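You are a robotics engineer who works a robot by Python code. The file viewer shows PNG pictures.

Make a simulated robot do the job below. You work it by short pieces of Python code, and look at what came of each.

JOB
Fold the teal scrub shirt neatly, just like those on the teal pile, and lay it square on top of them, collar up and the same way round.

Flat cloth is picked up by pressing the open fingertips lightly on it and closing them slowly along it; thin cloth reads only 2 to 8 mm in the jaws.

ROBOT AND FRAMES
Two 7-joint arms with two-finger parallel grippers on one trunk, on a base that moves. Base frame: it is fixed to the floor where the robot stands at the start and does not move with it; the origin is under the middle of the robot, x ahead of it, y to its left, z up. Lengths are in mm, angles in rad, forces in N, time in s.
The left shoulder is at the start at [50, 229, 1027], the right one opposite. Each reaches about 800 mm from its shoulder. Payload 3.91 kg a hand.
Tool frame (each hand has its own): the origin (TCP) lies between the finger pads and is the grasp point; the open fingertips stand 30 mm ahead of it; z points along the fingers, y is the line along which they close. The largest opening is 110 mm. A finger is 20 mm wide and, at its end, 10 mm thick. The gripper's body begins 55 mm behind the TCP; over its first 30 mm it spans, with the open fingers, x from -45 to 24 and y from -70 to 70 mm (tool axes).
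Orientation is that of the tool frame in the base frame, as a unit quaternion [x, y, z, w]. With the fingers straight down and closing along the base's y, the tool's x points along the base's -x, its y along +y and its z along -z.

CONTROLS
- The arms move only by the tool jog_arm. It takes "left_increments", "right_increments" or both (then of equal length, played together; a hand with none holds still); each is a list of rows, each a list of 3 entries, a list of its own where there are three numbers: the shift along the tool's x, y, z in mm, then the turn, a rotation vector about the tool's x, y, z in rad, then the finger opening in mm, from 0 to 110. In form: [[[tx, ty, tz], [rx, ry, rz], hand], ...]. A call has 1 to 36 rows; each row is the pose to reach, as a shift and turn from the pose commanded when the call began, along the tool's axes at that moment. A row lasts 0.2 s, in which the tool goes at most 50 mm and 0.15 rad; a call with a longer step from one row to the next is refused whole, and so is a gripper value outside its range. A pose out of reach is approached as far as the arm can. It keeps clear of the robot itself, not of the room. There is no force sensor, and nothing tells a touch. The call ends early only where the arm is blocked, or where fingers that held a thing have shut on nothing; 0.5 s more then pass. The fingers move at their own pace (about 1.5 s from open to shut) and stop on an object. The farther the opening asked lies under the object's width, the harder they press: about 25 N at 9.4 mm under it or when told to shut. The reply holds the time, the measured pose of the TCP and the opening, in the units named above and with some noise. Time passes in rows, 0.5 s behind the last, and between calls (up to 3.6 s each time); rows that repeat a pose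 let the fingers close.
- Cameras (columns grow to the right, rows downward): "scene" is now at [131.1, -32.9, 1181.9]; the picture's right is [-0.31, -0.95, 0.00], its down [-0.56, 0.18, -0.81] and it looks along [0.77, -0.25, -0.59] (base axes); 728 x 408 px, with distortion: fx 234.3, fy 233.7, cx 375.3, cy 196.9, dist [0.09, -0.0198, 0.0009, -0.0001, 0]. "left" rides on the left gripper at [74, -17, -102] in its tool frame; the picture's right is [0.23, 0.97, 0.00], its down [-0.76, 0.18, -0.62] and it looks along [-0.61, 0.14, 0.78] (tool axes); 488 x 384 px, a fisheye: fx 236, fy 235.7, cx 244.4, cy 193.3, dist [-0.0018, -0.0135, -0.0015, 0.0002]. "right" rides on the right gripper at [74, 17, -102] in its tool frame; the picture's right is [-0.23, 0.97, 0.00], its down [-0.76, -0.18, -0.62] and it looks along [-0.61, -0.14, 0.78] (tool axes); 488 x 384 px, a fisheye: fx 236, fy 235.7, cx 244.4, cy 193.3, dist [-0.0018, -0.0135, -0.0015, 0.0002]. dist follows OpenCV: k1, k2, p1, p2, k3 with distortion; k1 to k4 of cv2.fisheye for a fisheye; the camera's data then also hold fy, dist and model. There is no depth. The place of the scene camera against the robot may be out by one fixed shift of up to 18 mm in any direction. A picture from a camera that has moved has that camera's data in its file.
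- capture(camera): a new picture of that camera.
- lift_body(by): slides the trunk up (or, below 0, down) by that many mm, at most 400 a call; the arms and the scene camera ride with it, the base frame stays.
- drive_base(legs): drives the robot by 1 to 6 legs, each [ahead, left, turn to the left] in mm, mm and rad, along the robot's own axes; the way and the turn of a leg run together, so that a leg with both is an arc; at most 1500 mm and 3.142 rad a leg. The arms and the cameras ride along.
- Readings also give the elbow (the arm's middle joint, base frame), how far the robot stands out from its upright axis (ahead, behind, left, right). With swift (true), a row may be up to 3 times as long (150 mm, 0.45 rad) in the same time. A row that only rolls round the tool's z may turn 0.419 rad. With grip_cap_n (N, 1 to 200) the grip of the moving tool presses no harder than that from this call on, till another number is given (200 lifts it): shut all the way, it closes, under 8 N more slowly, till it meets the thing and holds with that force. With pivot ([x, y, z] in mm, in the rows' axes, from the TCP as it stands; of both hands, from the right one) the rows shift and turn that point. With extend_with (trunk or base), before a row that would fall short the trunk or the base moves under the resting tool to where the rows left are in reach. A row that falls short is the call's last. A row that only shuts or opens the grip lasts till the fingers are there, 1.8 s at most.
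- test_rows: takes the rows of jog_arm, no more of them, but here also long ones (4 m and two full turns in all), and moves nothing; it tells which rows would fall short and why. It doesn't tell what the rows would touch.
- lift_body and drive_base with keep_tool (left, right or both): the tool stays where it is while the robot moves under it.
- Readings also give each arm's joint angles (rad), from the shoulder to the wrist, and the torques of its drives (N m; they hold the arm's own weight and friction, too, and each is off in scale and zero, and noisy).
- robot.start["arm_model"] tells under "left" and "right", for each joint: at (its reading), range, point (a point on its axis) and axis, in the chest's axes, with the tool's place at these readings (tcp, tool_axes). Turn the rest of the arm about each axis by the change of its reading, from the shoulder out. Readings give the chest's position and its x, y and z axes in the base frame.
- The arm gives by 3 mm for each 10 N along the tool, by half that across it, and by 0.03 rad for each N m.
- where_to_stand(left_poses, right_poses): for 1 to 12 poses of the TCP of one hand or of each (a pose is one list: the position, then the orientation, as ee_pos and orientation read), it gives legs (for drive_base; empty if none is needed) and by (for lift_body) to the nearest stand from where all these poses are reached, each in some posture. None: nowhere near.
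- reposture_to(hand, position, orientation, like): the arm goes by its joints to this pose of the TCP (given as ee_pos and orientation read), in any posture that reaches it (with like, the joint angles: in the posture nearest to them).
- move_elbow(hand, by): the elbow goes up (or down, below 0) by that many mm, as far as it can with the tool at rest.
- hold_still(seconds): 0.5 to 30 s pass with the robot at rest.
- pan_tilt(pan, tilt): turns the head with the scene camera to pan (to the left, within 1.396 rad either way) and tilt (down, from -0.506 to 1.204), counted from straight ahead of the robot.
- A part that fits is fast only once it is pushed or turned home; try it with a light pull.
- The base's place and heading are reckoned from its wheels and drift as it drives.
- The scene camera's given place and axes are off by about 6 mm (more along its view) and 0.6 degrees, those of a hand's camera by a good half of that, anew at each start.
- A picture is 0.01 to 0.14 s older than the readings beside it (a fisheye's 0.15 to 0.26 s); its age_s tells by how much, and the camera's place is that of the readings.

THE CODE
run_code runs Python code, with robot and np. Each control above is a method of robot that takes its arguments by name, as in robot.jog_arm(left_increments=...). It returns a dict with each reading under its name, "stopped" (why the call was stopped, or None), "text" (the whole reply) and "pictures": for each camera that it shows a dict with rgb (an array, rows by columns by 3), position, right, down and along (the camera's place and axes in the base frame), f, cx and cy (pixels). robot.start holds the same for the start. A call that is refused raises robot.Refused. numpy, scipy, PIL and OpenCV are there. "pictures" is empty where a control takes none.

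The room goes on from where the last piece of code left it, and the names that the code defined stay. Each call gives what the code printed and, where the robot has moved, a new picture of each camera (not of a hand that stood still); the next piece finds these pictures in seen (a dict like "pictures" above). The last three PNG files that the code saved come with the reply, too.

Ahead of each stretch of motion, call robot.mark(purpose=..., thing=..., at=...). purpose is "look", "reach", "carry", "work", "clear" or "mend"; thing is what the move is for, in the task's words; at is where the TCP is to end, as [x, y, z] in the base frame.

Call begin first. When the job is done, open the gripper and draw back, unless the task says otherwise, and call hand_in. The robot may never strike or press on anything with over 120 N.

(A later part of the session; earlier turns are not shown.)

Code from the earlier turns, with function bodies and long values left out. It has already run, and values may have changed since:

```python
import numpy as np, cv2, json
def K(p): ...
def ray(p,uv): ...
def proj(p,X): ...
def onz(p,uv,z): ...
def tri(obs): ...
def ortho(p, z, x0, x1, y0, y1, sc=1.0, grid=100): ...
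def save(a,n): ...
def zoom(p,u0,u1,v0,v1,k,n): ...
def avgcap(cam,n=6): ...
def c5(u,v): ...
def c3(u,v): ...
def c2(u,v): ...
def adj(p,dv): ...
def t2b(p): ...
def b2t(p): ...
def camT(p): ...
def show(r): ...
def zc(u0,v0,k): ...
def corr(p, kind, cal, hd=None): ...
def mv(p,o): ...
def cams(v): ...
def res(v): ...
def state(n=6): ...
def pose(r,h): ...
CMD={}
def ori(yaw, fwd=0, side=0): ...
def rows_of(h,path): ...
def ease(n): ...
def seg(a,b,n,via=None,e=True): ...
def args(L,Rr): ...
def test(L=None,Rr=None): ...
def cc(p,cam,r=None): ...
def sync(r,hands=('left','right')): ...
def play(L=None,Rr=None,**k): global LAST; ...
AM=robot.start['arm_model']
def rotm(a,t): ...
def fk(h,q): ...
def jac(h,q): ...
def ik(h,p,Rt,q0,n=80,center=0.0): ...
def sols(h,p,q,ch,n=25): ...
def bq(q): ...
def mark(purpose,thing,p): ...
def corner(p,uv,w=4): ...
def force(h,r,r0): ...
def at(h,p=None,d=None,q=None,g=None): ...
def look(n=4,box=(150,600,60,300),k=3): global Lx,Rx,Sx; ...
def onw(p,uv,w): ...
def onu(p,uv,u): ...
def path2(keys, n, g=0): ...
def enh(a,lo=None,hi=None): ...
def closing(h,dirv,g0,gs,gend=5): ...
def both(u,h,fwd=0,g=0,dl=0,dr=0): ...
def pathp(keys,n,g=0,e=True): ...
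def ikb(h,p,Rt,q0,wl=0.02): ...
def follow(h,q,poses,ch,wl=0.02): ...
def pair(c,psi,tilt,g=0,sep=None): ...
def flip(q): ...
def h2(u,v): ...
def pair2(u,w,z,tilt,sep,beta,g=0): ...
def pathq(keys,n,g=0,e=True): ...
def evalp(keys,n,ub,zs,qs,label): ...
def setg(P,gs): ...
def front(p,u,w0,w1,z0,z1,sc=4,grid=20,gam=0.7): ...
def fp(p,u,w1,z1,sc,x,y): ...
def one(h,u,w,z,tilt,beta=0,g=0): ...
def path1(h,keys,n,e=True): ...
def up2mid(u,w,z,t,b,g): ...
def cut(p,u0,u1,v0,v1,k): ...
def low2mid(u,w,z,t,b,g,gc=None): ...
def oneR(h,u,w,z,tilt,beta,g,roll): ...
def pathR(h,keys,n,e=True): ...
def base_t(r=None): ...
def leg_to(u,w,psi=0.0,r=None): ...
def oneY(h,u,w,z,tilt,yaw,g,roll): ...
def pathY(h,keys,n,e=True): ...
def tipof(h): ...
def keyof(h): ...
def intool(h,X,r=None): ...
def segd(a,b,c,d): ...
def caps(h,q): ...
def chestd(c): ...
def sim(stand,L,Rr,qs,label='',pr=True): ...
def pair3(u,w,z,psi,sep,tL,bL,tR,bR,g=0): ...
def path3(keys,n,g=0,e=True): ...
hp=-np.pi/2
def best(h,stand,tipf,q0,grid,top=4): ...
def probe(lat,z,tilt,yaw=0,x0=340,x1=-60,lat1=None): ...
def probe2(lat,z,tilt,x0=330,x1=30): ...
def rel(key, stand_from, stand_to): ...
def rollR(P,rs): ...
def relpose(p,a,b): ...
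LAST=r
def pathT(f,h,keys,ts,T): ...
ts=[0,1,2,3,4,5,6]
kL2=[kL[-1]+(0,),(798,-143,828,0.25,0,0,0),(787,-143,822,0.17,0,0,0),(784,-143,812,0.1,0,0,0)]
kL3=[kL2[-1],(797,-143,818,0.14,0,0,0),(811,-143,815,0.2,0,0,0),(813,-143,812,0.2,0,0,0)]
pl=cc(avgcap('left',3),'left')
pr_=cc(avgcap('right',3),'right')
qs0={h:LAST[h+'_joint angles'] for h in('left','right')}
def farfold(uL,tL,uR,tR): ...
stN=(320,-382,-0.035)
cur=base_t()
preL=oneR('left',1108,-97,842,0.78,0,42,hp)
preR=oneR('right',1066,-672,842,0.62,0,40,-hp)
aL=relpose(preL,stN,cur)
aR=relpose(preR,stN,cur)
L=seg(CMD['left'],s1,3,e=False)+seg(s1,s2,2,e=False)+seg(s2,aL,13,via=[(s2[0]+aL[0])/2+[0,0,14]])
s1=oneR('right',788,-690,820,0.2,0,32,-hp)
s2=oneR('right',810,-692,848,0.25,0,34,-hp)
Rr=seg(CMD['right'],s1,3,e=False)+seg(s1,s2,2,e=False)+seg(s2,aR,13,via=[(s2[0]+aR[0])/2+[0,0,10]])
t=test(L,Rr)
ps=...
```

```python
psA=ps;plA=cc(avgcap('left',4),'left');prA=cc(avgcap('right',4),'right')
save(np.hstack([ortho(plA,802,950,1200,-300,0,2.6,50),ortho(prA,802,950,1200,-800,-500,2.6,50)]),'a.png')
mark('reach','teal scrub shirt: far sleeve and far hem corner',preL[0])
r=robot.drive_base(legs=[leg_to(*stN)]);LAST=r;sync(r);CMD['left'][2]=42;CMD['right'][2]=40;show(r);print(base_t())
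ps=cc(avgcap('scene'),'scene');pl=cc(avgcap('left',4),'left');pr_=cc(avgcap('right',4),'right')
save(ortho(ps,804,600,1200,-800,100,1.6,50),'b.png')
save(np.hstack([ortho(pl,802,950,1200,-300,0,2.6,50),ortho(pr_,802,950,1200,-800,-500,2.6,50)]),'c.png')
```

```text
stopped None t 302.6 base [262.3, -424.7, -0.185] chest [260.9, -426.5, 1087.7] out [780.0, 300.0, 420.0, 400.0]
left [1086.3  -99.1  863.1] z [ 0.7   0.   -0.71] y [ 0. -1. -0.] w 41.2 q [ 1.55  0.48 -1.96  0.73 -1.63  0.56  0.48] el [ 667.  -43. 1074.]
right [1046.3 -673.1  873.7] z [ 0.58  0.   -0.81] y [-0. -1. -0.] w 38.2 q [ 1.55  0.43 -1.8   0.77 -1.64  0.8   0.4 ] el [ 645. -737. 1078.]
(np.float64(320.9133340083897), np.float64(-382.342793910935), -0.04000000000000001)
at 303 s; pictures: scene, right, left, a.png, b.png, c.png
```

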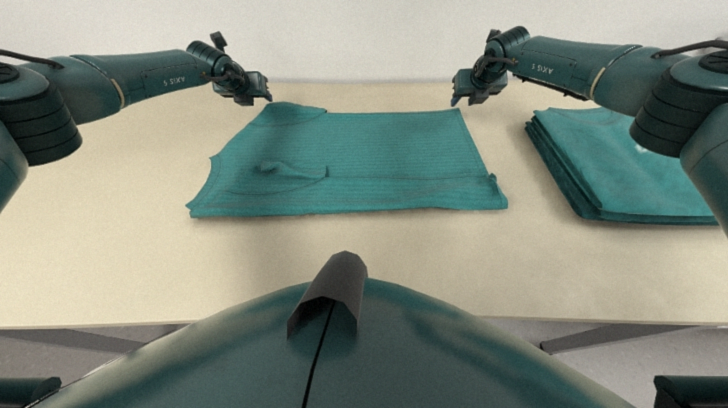

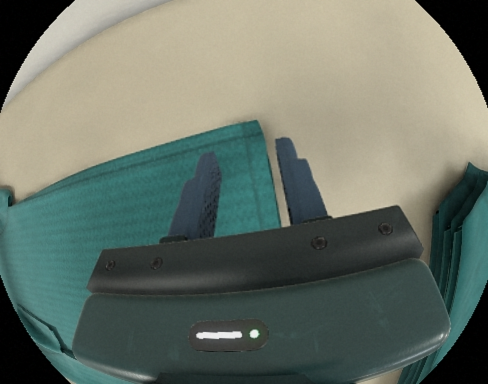

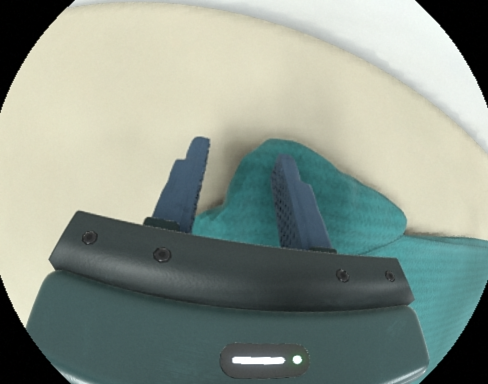

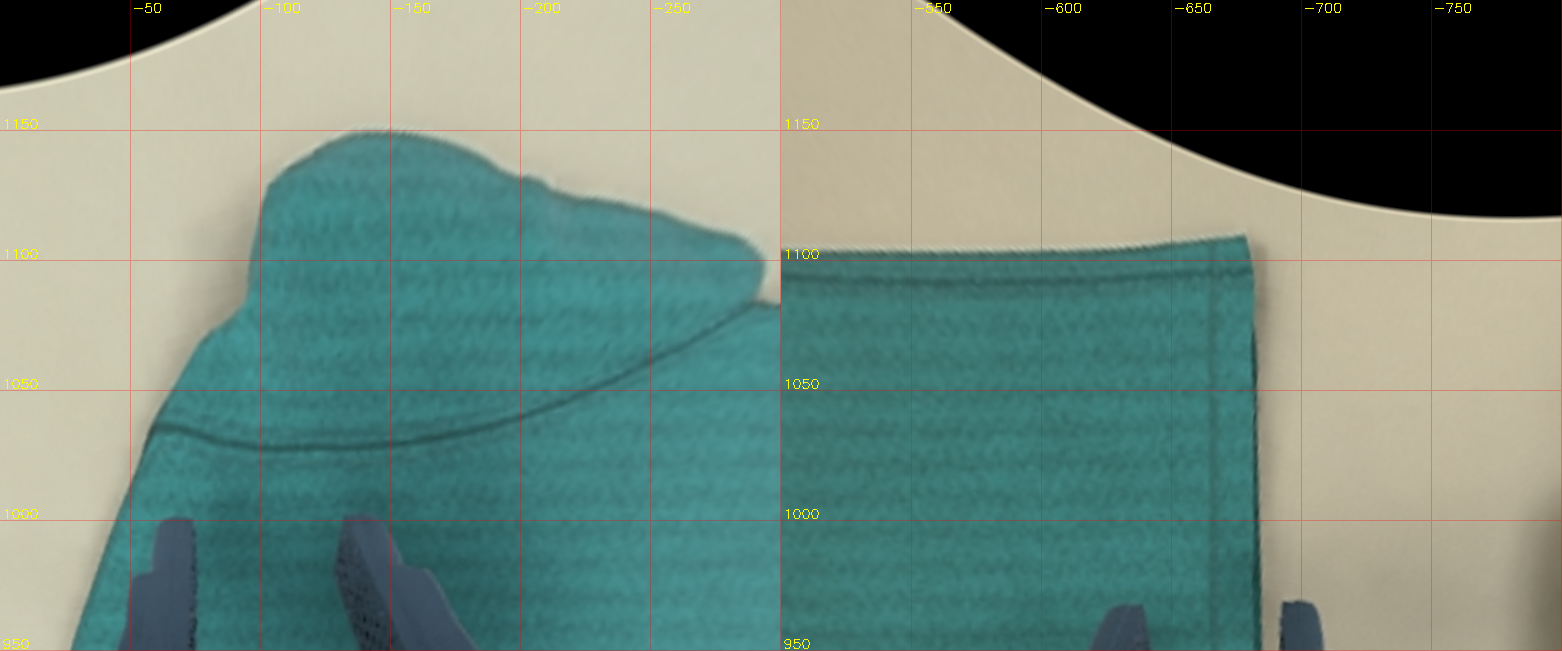

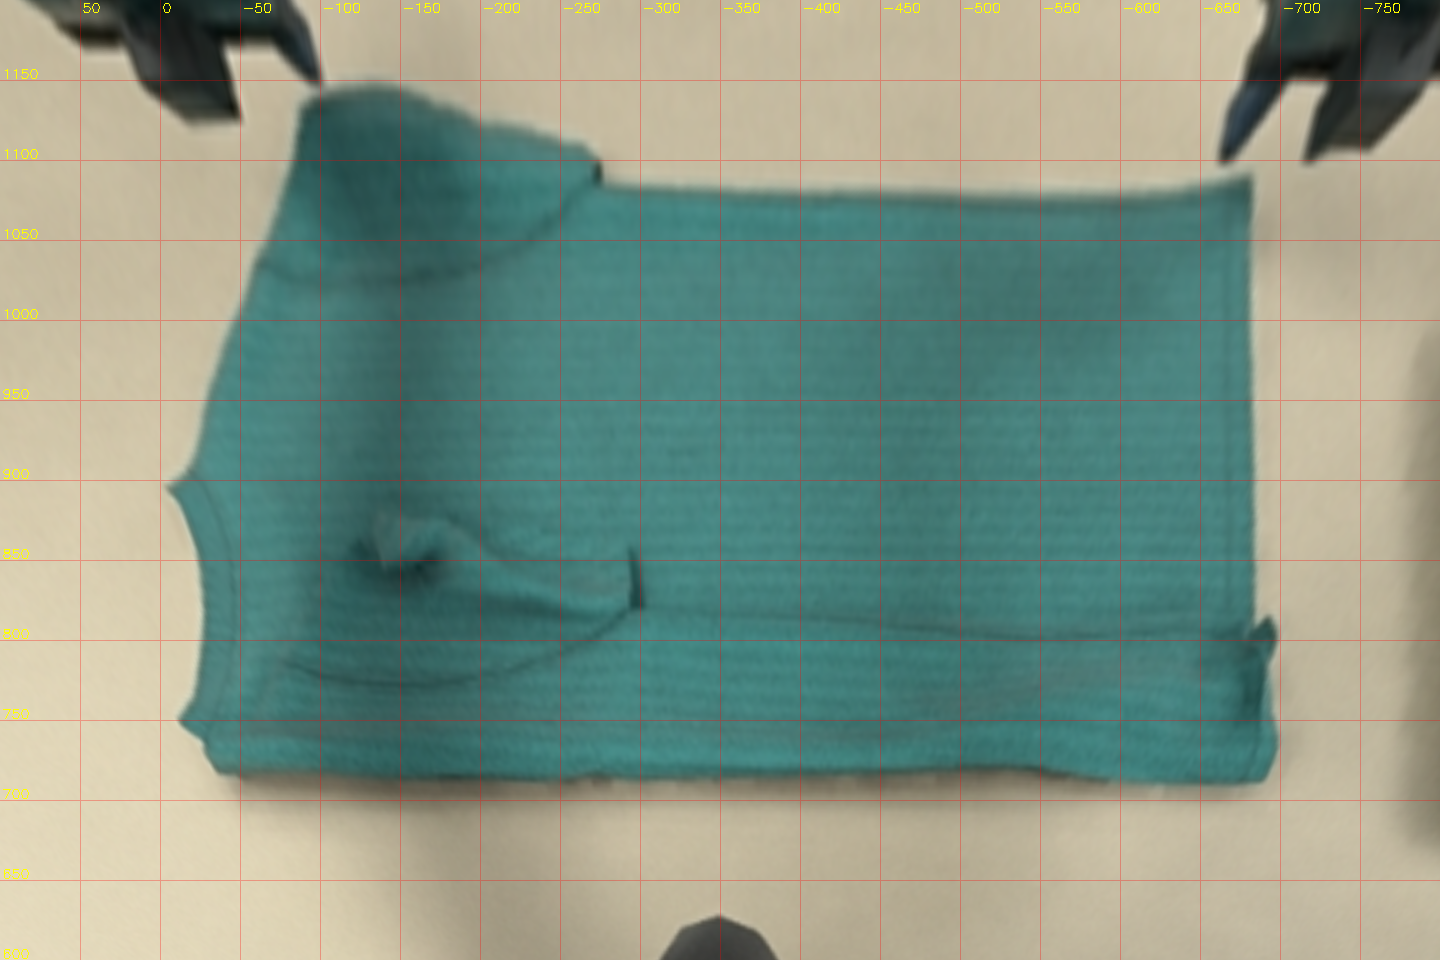

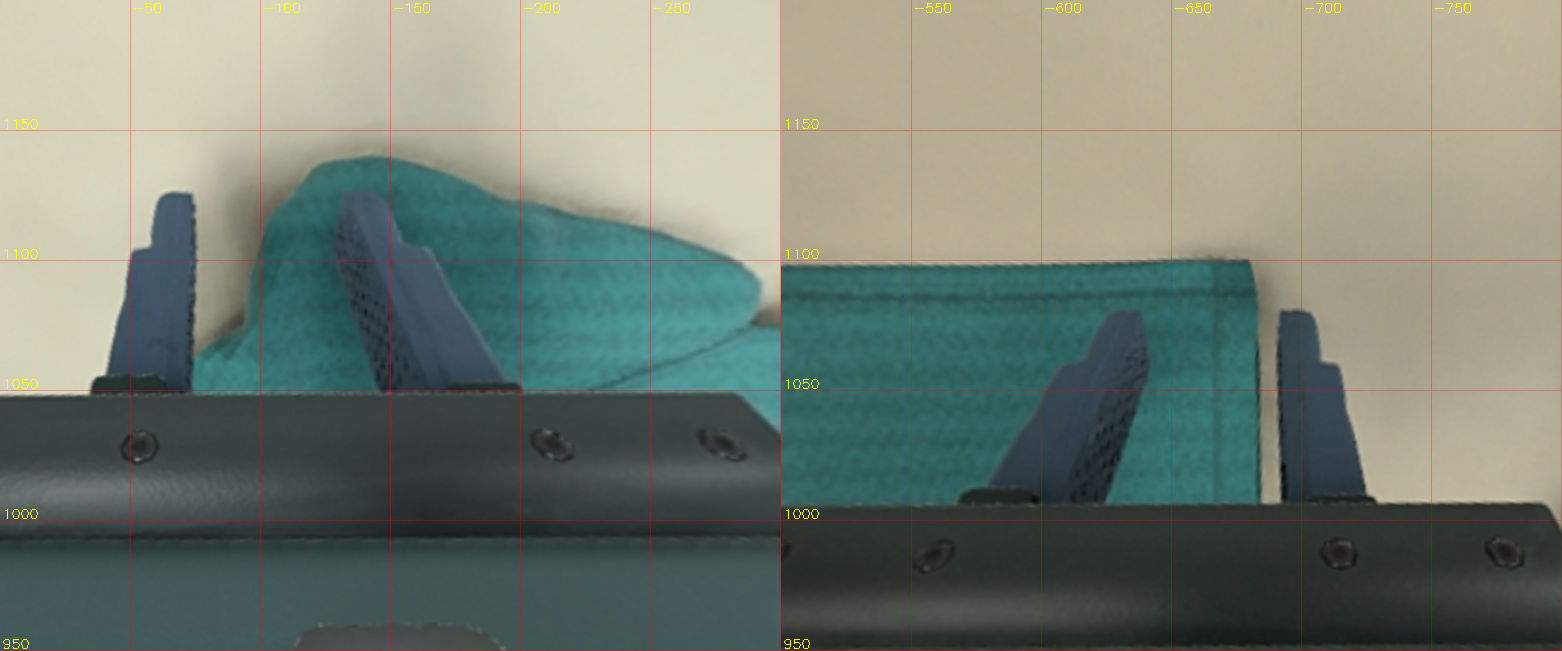

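```python
gL=lambda z,w=-110,g=44: oneR('left',1109,w,z,0.78,0,g,hp)
gR=lambda z,w=-673,g=40: oneR('right',1084,w,z,0.62,0,g,-hp)
L=seg(CMD['left'],gL(818),4);Rr=seg(CMD['right'],gR(816),4)
t=test(L,Rr)
if 'every row' in t['text']:
    mark('reach','teal scrub shirt: far sleeve and far hem corner',gL(804)[0])
    r0=play(L,Rr)
    r=play(seg(CMD['left'],gL(806),2),seg(CMD['right'],gR(805),2));print(force('left',r,r0),force('right',r,r0))
    pl=cc(avgcap('left',2),'left');pr_=cc(avgcap('right',2),'right')
    save(np.hstack([cut(pl,110,380,40,260,3),cut(pr_,110,380,40,260,3)]),'a.png')
```

```text
every row is in reach
stopped None t 303.8 base [264.2, -427.8, -0.179] chest [261.1, -426.4, 1087.7] out [790.0, 300.0, 410.0, 350.0]
left [1088.1 -110.3  839.7] z [ 0.7   0.   -0.71] y [ 0. -1. -0.] w 44.2 q [ 1.5   0.43 -1.96  0.68 -1.64  0.53  0.5 ] el [ 671.  -56. 1060.]
right [1066.5 -673.3  847.8] z [ 0.58  0.   -0.81] y [ 0. -1. -0.] w 38.2 q [ 1.46  0.28 -1.73  0.45 -1.55  0.78  0.18] el [ 660. -692. 1052.]
stopped None t 304.5 base [264.2, -427.8, -0.179] chest [260.8, -426.4, 1087.8] out [790.0, 300.0, 400.0, 350.0]
left [1088.3 -110.4  829.6] z [ 0.71  0.   -0.71] y [ 0. -1. -0.] w 44.1 q [ 1.48  0.42 -1.95  0.65 -1.64  0.51  0.49] el [ 672.  -60. 1053.]
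right [1066.5 -673.   838. ] z [ 0.59  0.   -0.81] y [ 0. -1. -0.] w 38.1 q [ 1.44  0.26 -1.73  0.42 -1.54  0.76  0.16] el [ 660. -687. 1046.]
[-2.2  0.2  3.7] [4.  0.1 0.3]
at 305 s; pictures: scene, right, left, a.png
```

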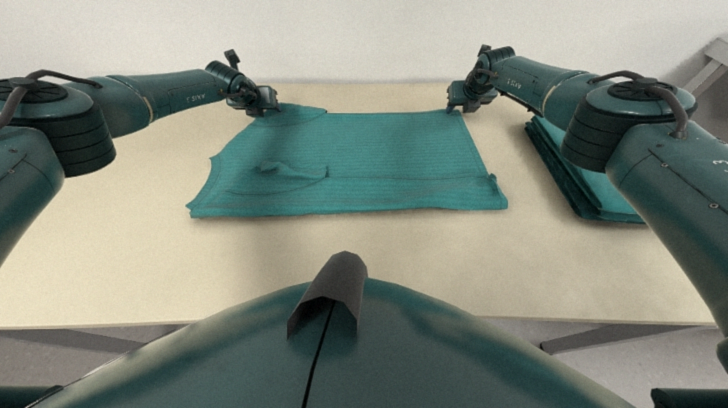

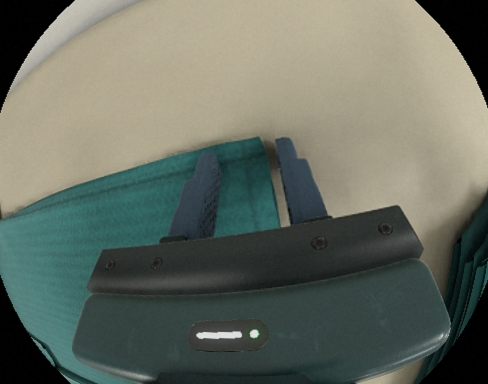

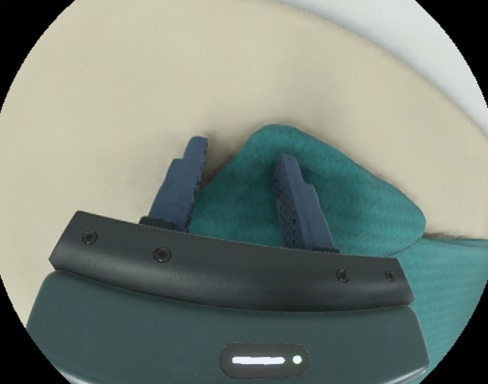

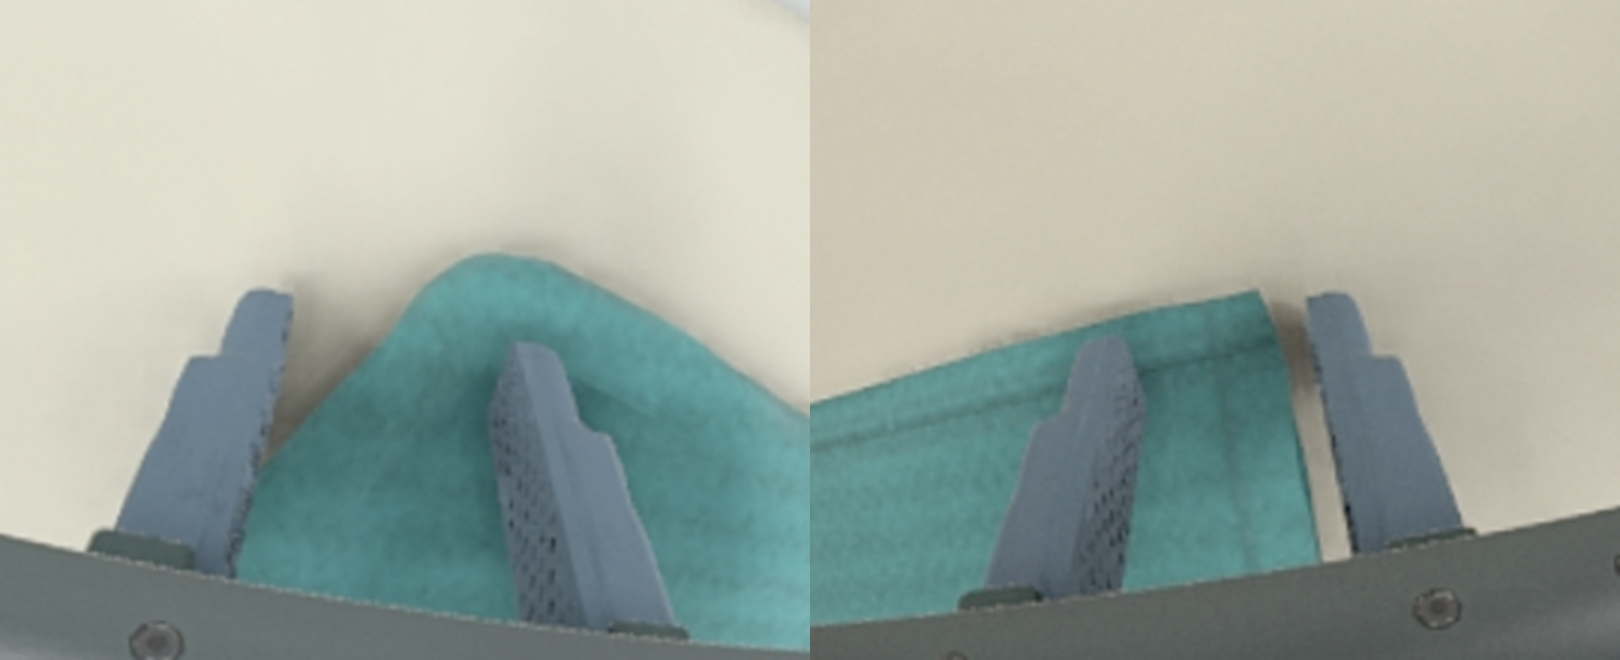

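```python
r=play([gL(803),gL(801.5)],[gR(802),gR(800)]);fl,fr=force('left',r,r0),force('right',r,r0);print(fl,fr)
pl=cc(avgcap('left',2),'left');pr_=cc(avgcap('right',2),'right')
save(np.hstack([cut(pl,110,380,40,260,3),cut(pr_,110,380,40,260,3)]),'b.png')
if fl[2]<25 and fr[2]<25:
    r=play(closing('left',[0,-1,0],44,[38,32,26,20,14,8,0,0]),closing('right',[0,1,0],40,[35,30,25,19,13,8,0,0]));print(force('left',r,r0),force('right',r,r0))
pl=cc(avgcap('left',2),'left');pr_=cc(avgcap('right',2),'right')
save(np.hstack([cut(pl,110,380,40,260,3),cut(pr_,110,380,40,260,3)]),'a.png')
```

```text
stopped None t 305.2 base [264.1, -427.8, -0.179] chest [259.9, -426.0, 1087.9] out [790.0, 300.0, 400.0, 340.0]
left [1088.3 -110.2  828.8] z [ 0.71 -0.   -0.7 ] y [ 0.   -1.    0.01] w 44.2 q [ 1.47  0.41 -1.94  0.64 -1.63  0.5   0.48] el [ 672.  -61. 1050.]
right [1066.4 -673.2  837.5] z [ 0.59  0.   -0.81] y [-0.   -1.   -0.01] w 38.2 q [ 1.44  0.26 -1.72  0.41 -1.54  0.75  0.16] el [ 660. -686. 1044.]
[-0.8 -0.1  8.1] [3.  0.6 5.7]
stopped None t 306.9 base [264.2, -427.8, -0.179] chest [259.9, -426.0, 1087.7] out [790.0, 300.0, 400.0, 340.0]
left [1088.6 -127.9  828.6] z [ 0.71 -0.   -0.7 ] y [ 0. -1.  0.] w 3.0 q [ 1.48  0.39 -1.97  0.65 -1.68  0.51  0.56] el [ 674.  -69. 1052.]
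right [1067.2 -657.   837.6] z [ 0.58 -0.   -0.81] y [-0. -1.  0.] w 4.2 q [ 1.44  0.22 -1.74  0.4  -1.56  0.77  0.19] el [ 663. -676. 1045.]
[-1.8  1.6  8.4] [ 4.5 -1.2  5.2]
at 307 s; pictures: scene, right, left, b.png, a.png
```

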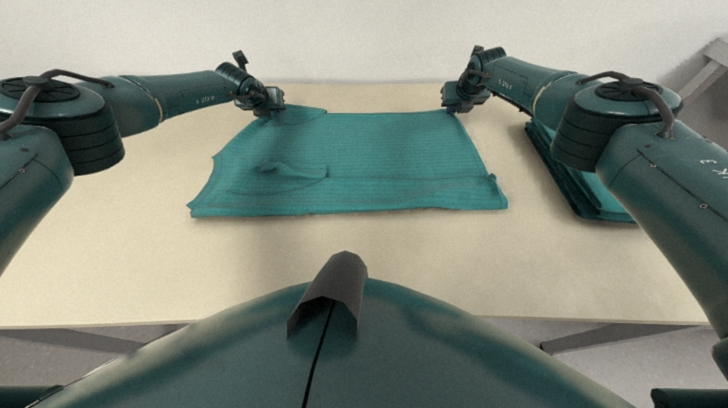

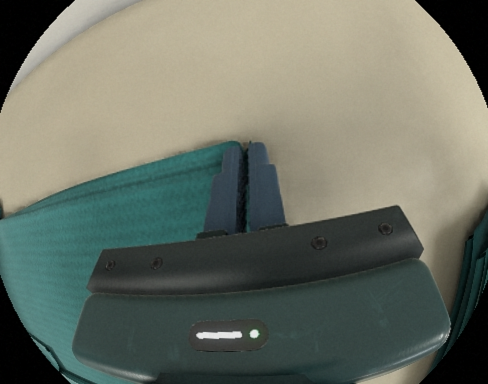

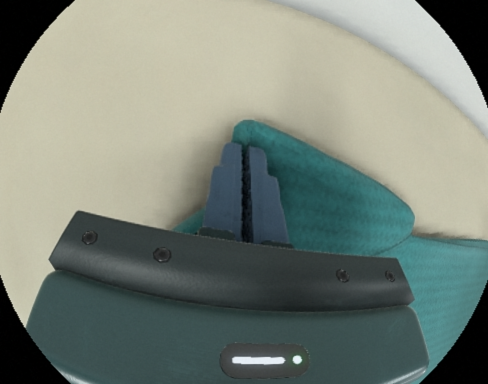

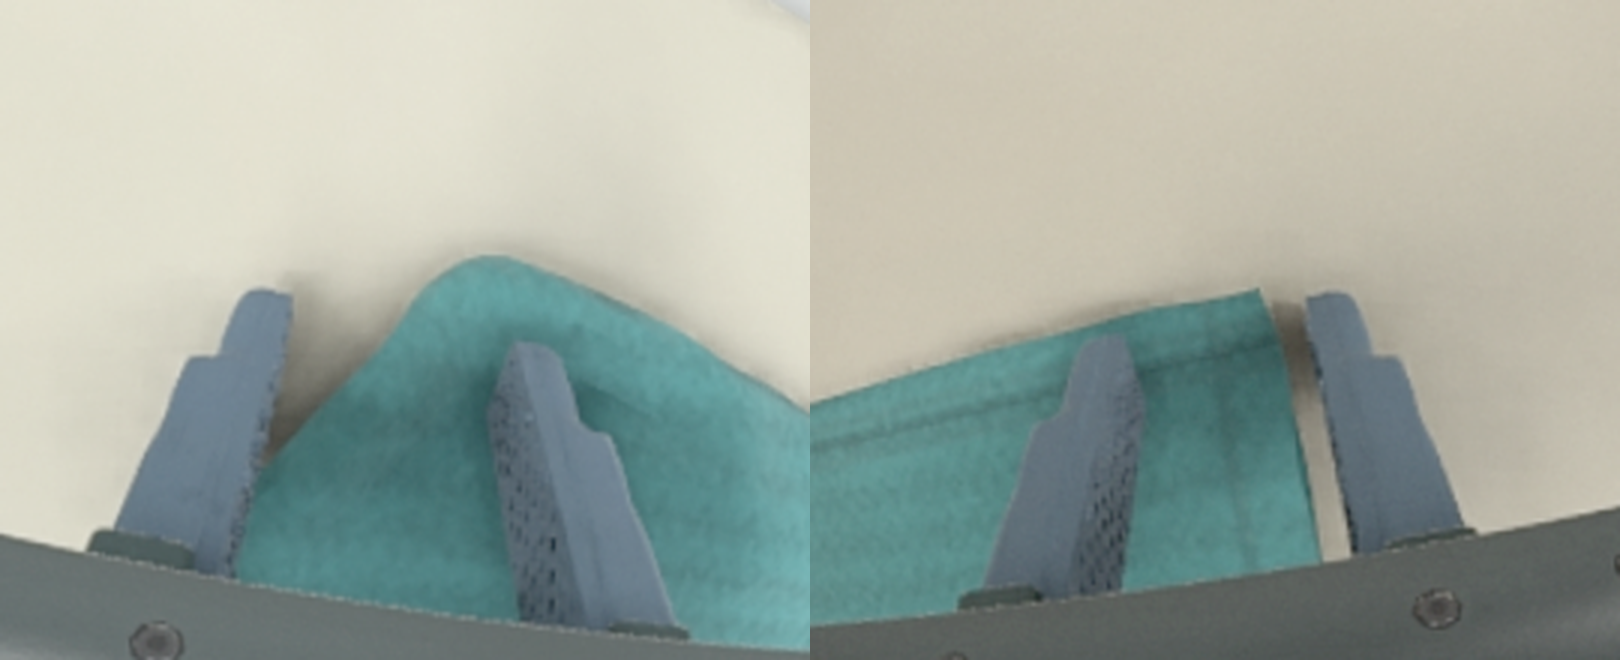

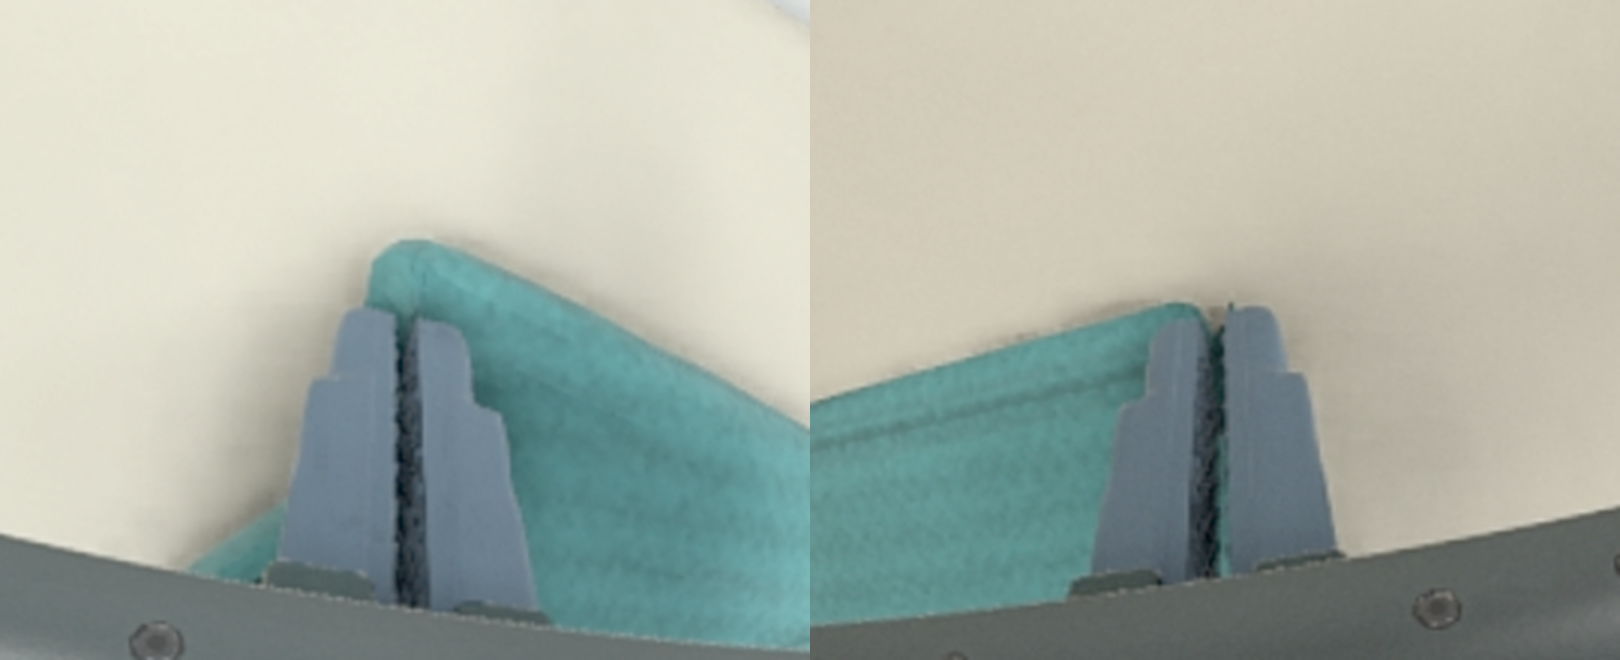

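```python
print(tipof('left'),tipof('right'))
kL=[(1109,-129.5,801.5,0.78,0,0,hp),(1094,-129.5,853,0.7,0,0,hp+0.3),(1045,-129,897,0.56,0,0,hp+0.92),(978,-128.5,912,0.4,0,0,0),(912,-128,896,0.24,0,0,-hp-0.92),(868,-127.5,860,0.11,0,0,-hp-0.3),(852,-127,830,0.05,0,0,-hp)]
kR=[(1084,-655.5,800,0.62,0,0,-hp),(1073,-656,838,0.56,0,0,-hp-0.3),(1038,-657,870,0.46,0,0,-hp-0.92),(990,-658,881,0.35,0,0,0),(943,-659,870,0.23,0,0,hp+0.92),(912,-660,846,0.13,0,0,hp+0.3),(900,-661,824,0.08,0,0,hp)]
n=34;T=6*ease(n)
L=pathT(oneR,'left',kL,ts,T);Rr=pathT(oneR,'right',kR,ts,T)
m=max(max((P[i][1].inv()*P[i+1][1]).magnitude() for i in range(n-1)) for P in(L,Rr));print(m)
t=test(L,Rr)
if 'every row' in t['text'] and m<0.15:
    mark('work','teal scrub shirt: fold the far side in',L[-1][0])
    r=play(L,Rr)
    ps=cc(avgcap('scene'),'scene');save(ortho(ps,805,600,1200,-800,100,1.6,50),'b.png')
    pl=cc(avgcap('left',3),'left');pr_=cc(avgcap('right',3),'right')
    save(np.hstack([ortho(pl,805,660,1050,-320,20,2.2,50),ortho(pr_,812,660,1050,-780,-440,2.2,50)]),'c.png')
```

```text
[1109.  -129.5  801.5] [1084.  -655.5  800. ]
0.14847040716482904
every row is in reach
stopped None t 314.1 base [264.2, -427.8, -0.179] chest [261.2, -426.2, 1086.5] out [620.0, 300.0, 520.0, 460.0]
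left [ 850.8 -132.6  862.2] z [ 0.05 -0.02 -1.  ] y [-0.    1.   -0.02] w 2.9 q [ 1.78  0.82 -2.    1.55 -1.44  1.26 -2.42] el [ 609.   48. 1126.]
right [ 896.5 -654.4  862.6] z [ 0.08  0.02 -1.  ] y [-0.    1.    0.02] w 2.9 q [ 1.64  0.63 -1.81  1.22 -1.48  1.32 -2.61] el [ 616. -792. 1099.]
at 315 s; pictures: scene, right, left, b.png, c.png
```

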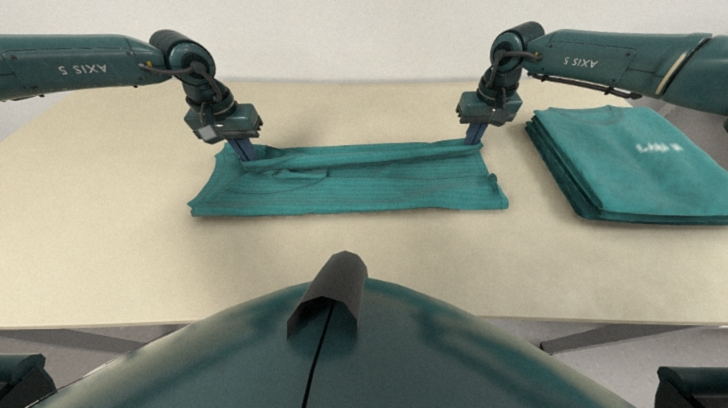

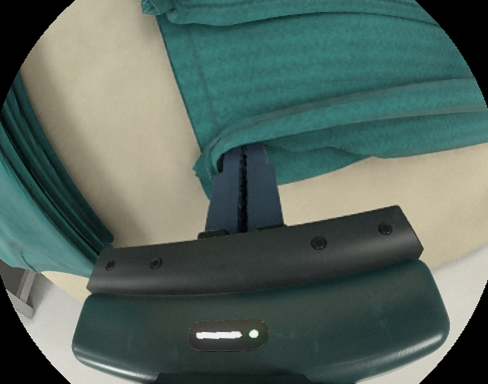

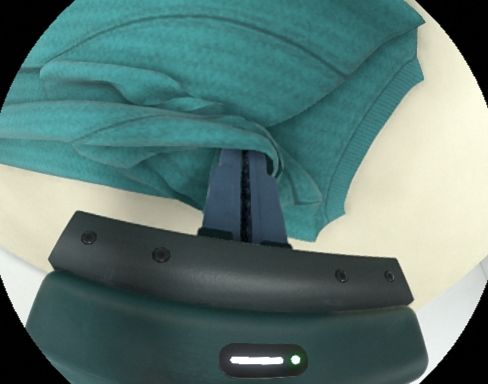

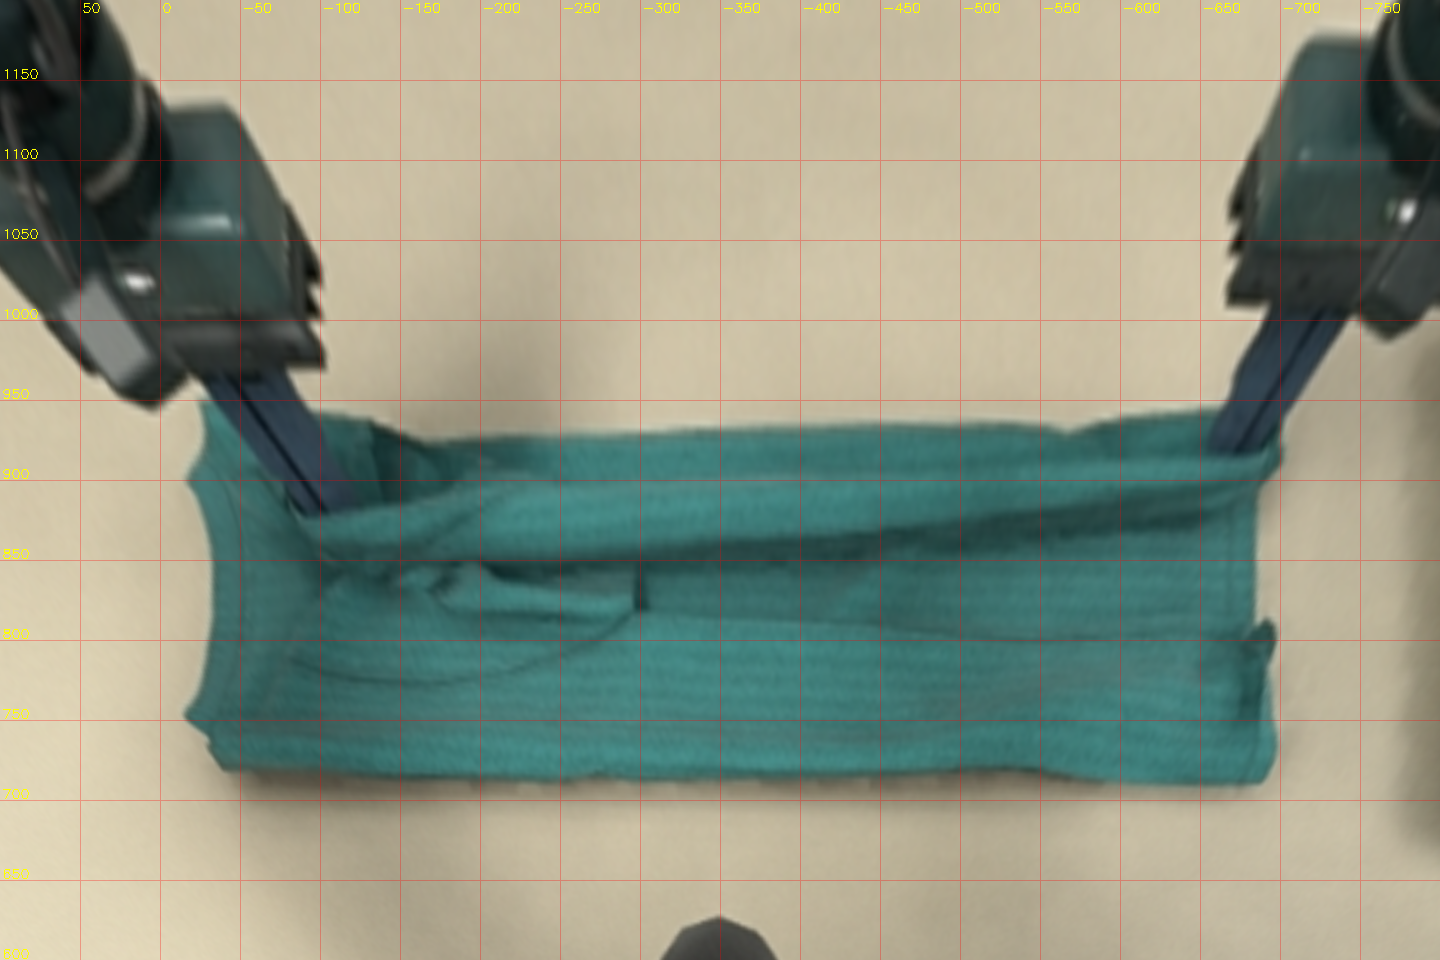

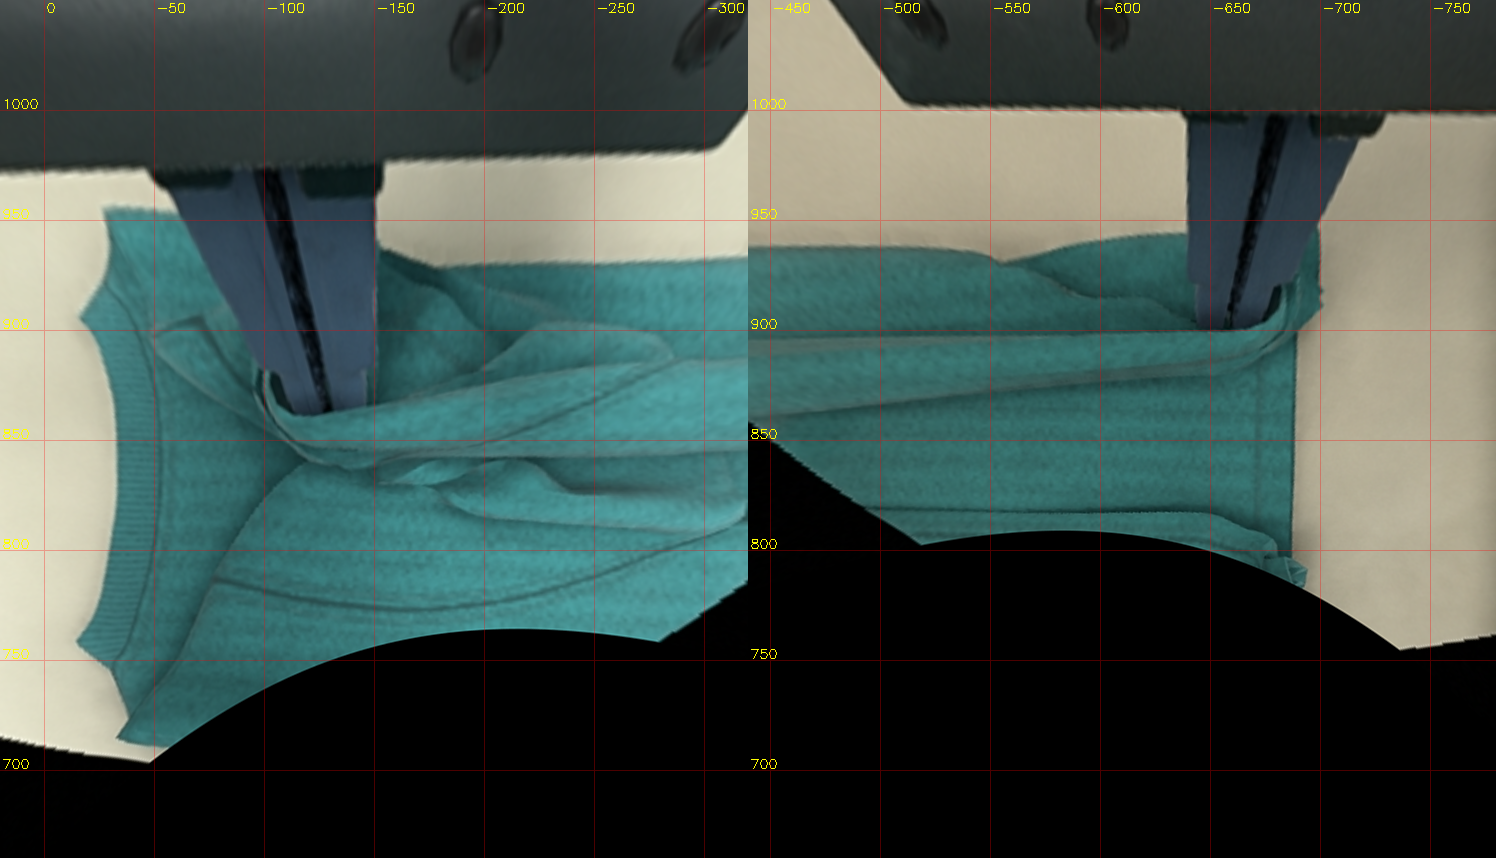

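```python
kLb=[kL[-1],(866,-130,858,0.2,0,0,-hp-0.65),(905,-131,890,0.45,0,0,0.25),(965,-131,908,0.72,0,0,-0.55),(1015,-130,903,0.9,0,0,-1.2),(1040,-130,893,1.0,0,0,hp)]
kRb=[kR[-1],(912,-657,846,0.2,0,0,hp+0.65),(940,-655,868,0.42,0,0,-0.25),(982,-655,879,0.66,0,0,0.55),(1017,-655,875,0.82,0,0,1.2),(1034,-655,867,0.9,0,0,-hp)]
tb=[0,1,2.05,3.2,4.2,4.8];n=29;T=4.8*ease(n)
L=pathT(oneR,'left',kLb,tb,T);Rr=pathT(oneR,'right',kRb,tb,T)
m=max(max((P[i][1].inv()*P[i+1][1]).magnitude() for i in range(n-1)) for P in(L,Rr));print(m)
t=test(L,Rr)
if 'every row' in t['text'] and m<0.15:
    mark('mend','teal scrub shirt: lift the far side back and unwind it',L[-1][0])
    r=play(L,Rr)
    ps=cc(avgcap('scene'),'scene');save(ortho(ps,805,600,1200,-800,100,1.6,50),'b.png')
    save(cut(ps,160,560,60,240,4),'c.png')
```

```text
0.15446805689412557
left hand would fall short: row 29 (row 29: the arm is stretched; short by 4.0 mm and 3.718 rad; another posture of the arm reaches the last pose; with extend_with the robot looks for a place from which the rows are in reach)
at 315 s; pictures: scene
```

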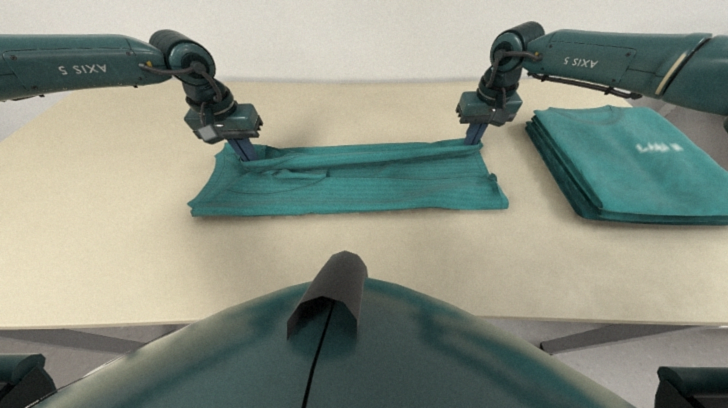

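```python
kLb[-1]=(1040,-130,893,1.0,0,0,hp+0.03);kRb[-1]=(1034,-655,867,0.9,0,0,-hp-0.03)
n=31;T=4.8*ease(n)
L=pathT(oneR,'left',kLb,tb,T);Rr=pathT(oneR,'right',kRb,tb,T)
m=max(max((P[i][1].inv()*P[i+1][1]).magnitude() for i in range(n-1)) for P in(L,Rr));print(m)
print(rows_of('left',L)[-2:])
t=test(L,Rr)
if 'every row' in t['text'] and m<0.15:
    mark('mend','teal scrub shirt: lift the far side back and unwind it',L[-1][0])
    r=play(L,Rr)
    ps=cc(avgcap('scene'),'scene');save(ortho(ps,805,600,1200,-800,100,1.6,50),'b.png')
    save(cut(ps,160,560,60,240,4),'c.png')
```

```text
0.14456554042422717
[[[-163.55, -3.0, -43.25], [1.3868, -0.0526, -2.7428], 0.0], [[-166.51, -3.0, -40.98], [1.4245, -0.0214, -2.77], 0.0]]
every row is in reach
stopped None t 321.9 base [264.2, -427.8, -0.179] chest [261.4, -426.3, 1088.3] out [730.0, 300.0, 500.0, 470.0]
left [1015.3 -130.3  909.4] z [ 0.84  0.   -0.54] y [-0.02 -1.   -0.03] w 2.5 q [ 1.48  0.8  -1.67  1.45 -2.52  0.75  1.14] el [ 616.   42. 1065.]
right [1009.9 -654.9  893.5] z [ 0.78 -0.   -0.62] y [ 0.02 -1.    0.03] w 2.5 q [ 1.43  0.69 -1.58  1.31 -2.34  0.77  0.9 ] el [ 604. -805. 1052.]
at 322 s; pictures: scene, right, left, b.png, c.png
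```

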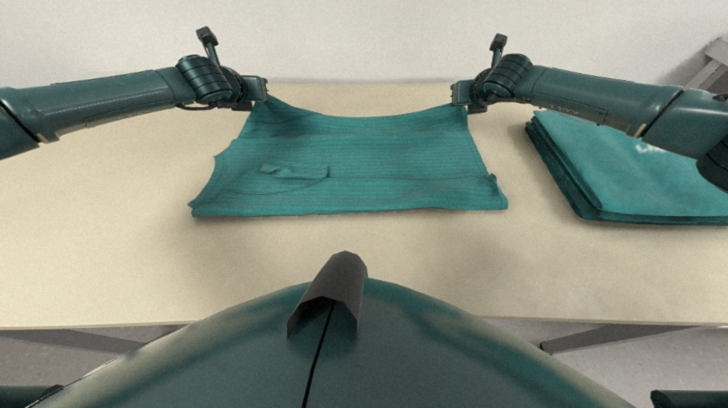

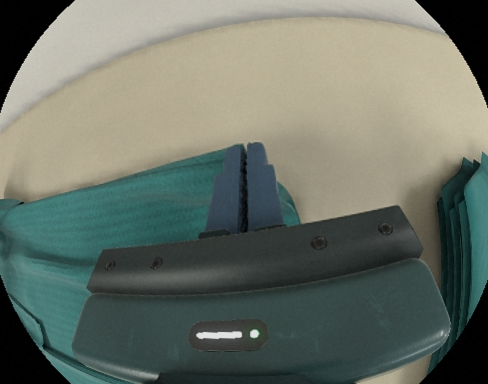

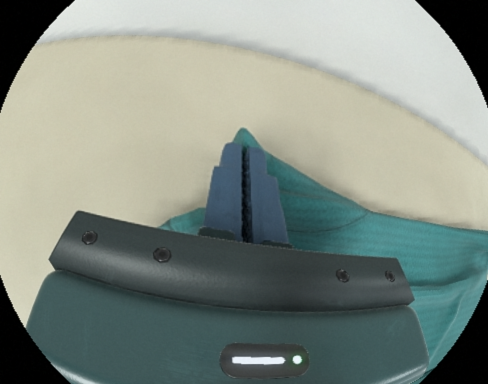

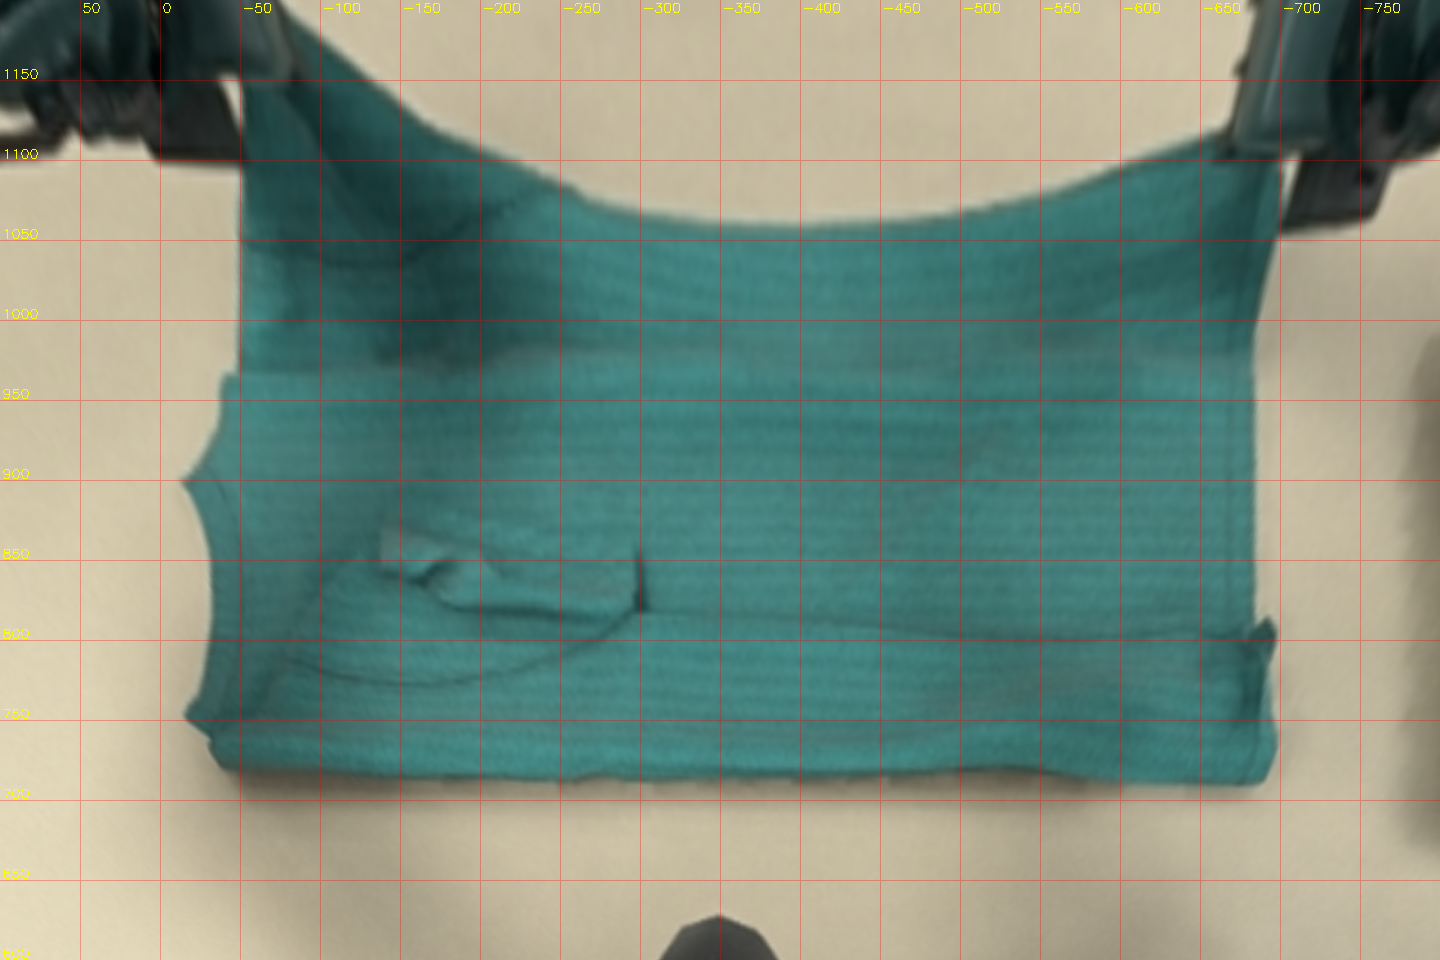

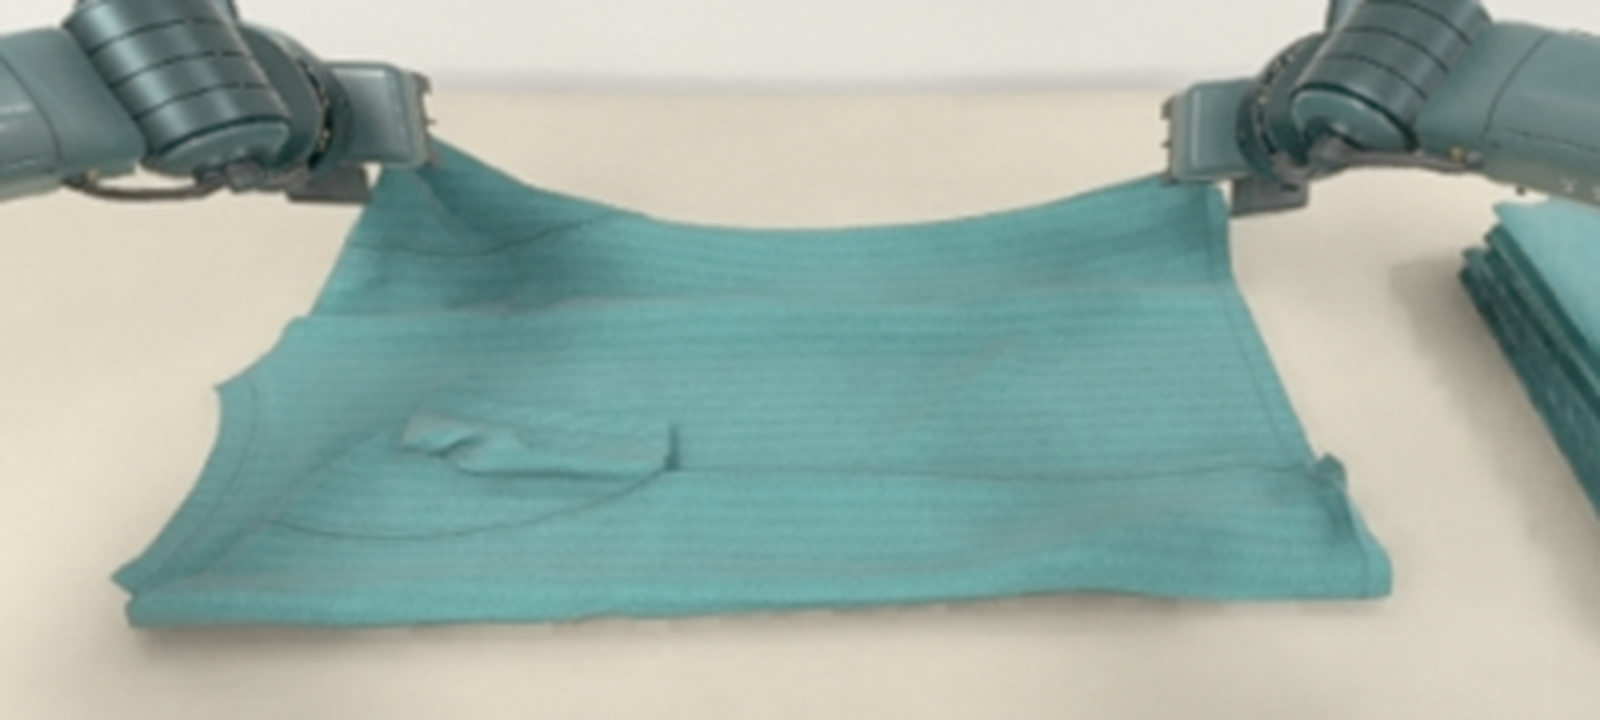

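```python
kL=[kLb[-1],(1022,-128,908,1.06,0,0,hp+0.02),(978,-127,915,1.12,0,0,hp),(930,-127,897,1.15,0,0,hp),(897,-127,868,1.15,0,0,hp)]
kR=[kRb[-1],(1021,-657,877,1.0,0,0,-hp-0.02),(992,-658,881,1.08,0,0,-hp),(961,-658,871,1.13,0,0,-hp),(941,-658,854,1.15,0,0,-hp)]
tb=[0,0.6,1.6,2.7,3.6];n=14;T=3.6*ease(n)
L=pathT(oneR,'left',kL,tb,T);Rr=pathT(oneR,'right',kR,tb,T)
qs={h:LAST[h+'_joint angles'] for h in('left','right')};o=sim((*base_t(),1088),L,Rr,qs)
t=test(L,Rr)
if 'every row' in t['text'] and o[-1]>815:
    mark('work','teal scrub shirt: fold the far side in',L[-1][0])
    r=play(L,Rr)
    ps=cc(avgcap('scene'),'scene');save(ortho(ps,805,600,1200,-800,100,1.6,50),'b.png')
    pl=cc(avgcap('left',3),'left');pr_=cc(avgcap('right',3),'right')
    save(np.hstack([ortho(pl,805,800,1100,-320,20,2.2,50),ortho(pr_,812,800,1100,-780,-440,2.2,50)]),'c.png')
    save(cut(ps,160,560,60,240,4),'a.png')
```

```text
err 25 mg (np.float64(0.0), 'l', 5, 7) q4min 1.37 arms 348 chest 150 zmin 764 [0.2, 0.5, -0.1, 2.1, -2.9, 1.0, 0.3] [0.5, 0.7, -0.5, 1.8, -2.9, 0.9, 0.6]
left hand would fall short: row 9, 10, 11, 12, 13, 14 (row 9: joint 5 at its end (1 is at the shoulder); short by 14.0 mm and 0.017 rad; another posture of the arm reaches the last pose; with extend_with the robot looks for a place from which the rows are in reach)
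right hand would fall short: row 10, 11, 12, 13, 14 (row 10: joint 5 at its end (1 is at the shoulder); short by 7.0 mm and 0.017 rad; another posture of the arm reaches the last pose; with extend_with the robot looks for a place from which the rows are in reach)
at 323 s; pictures: scene
```

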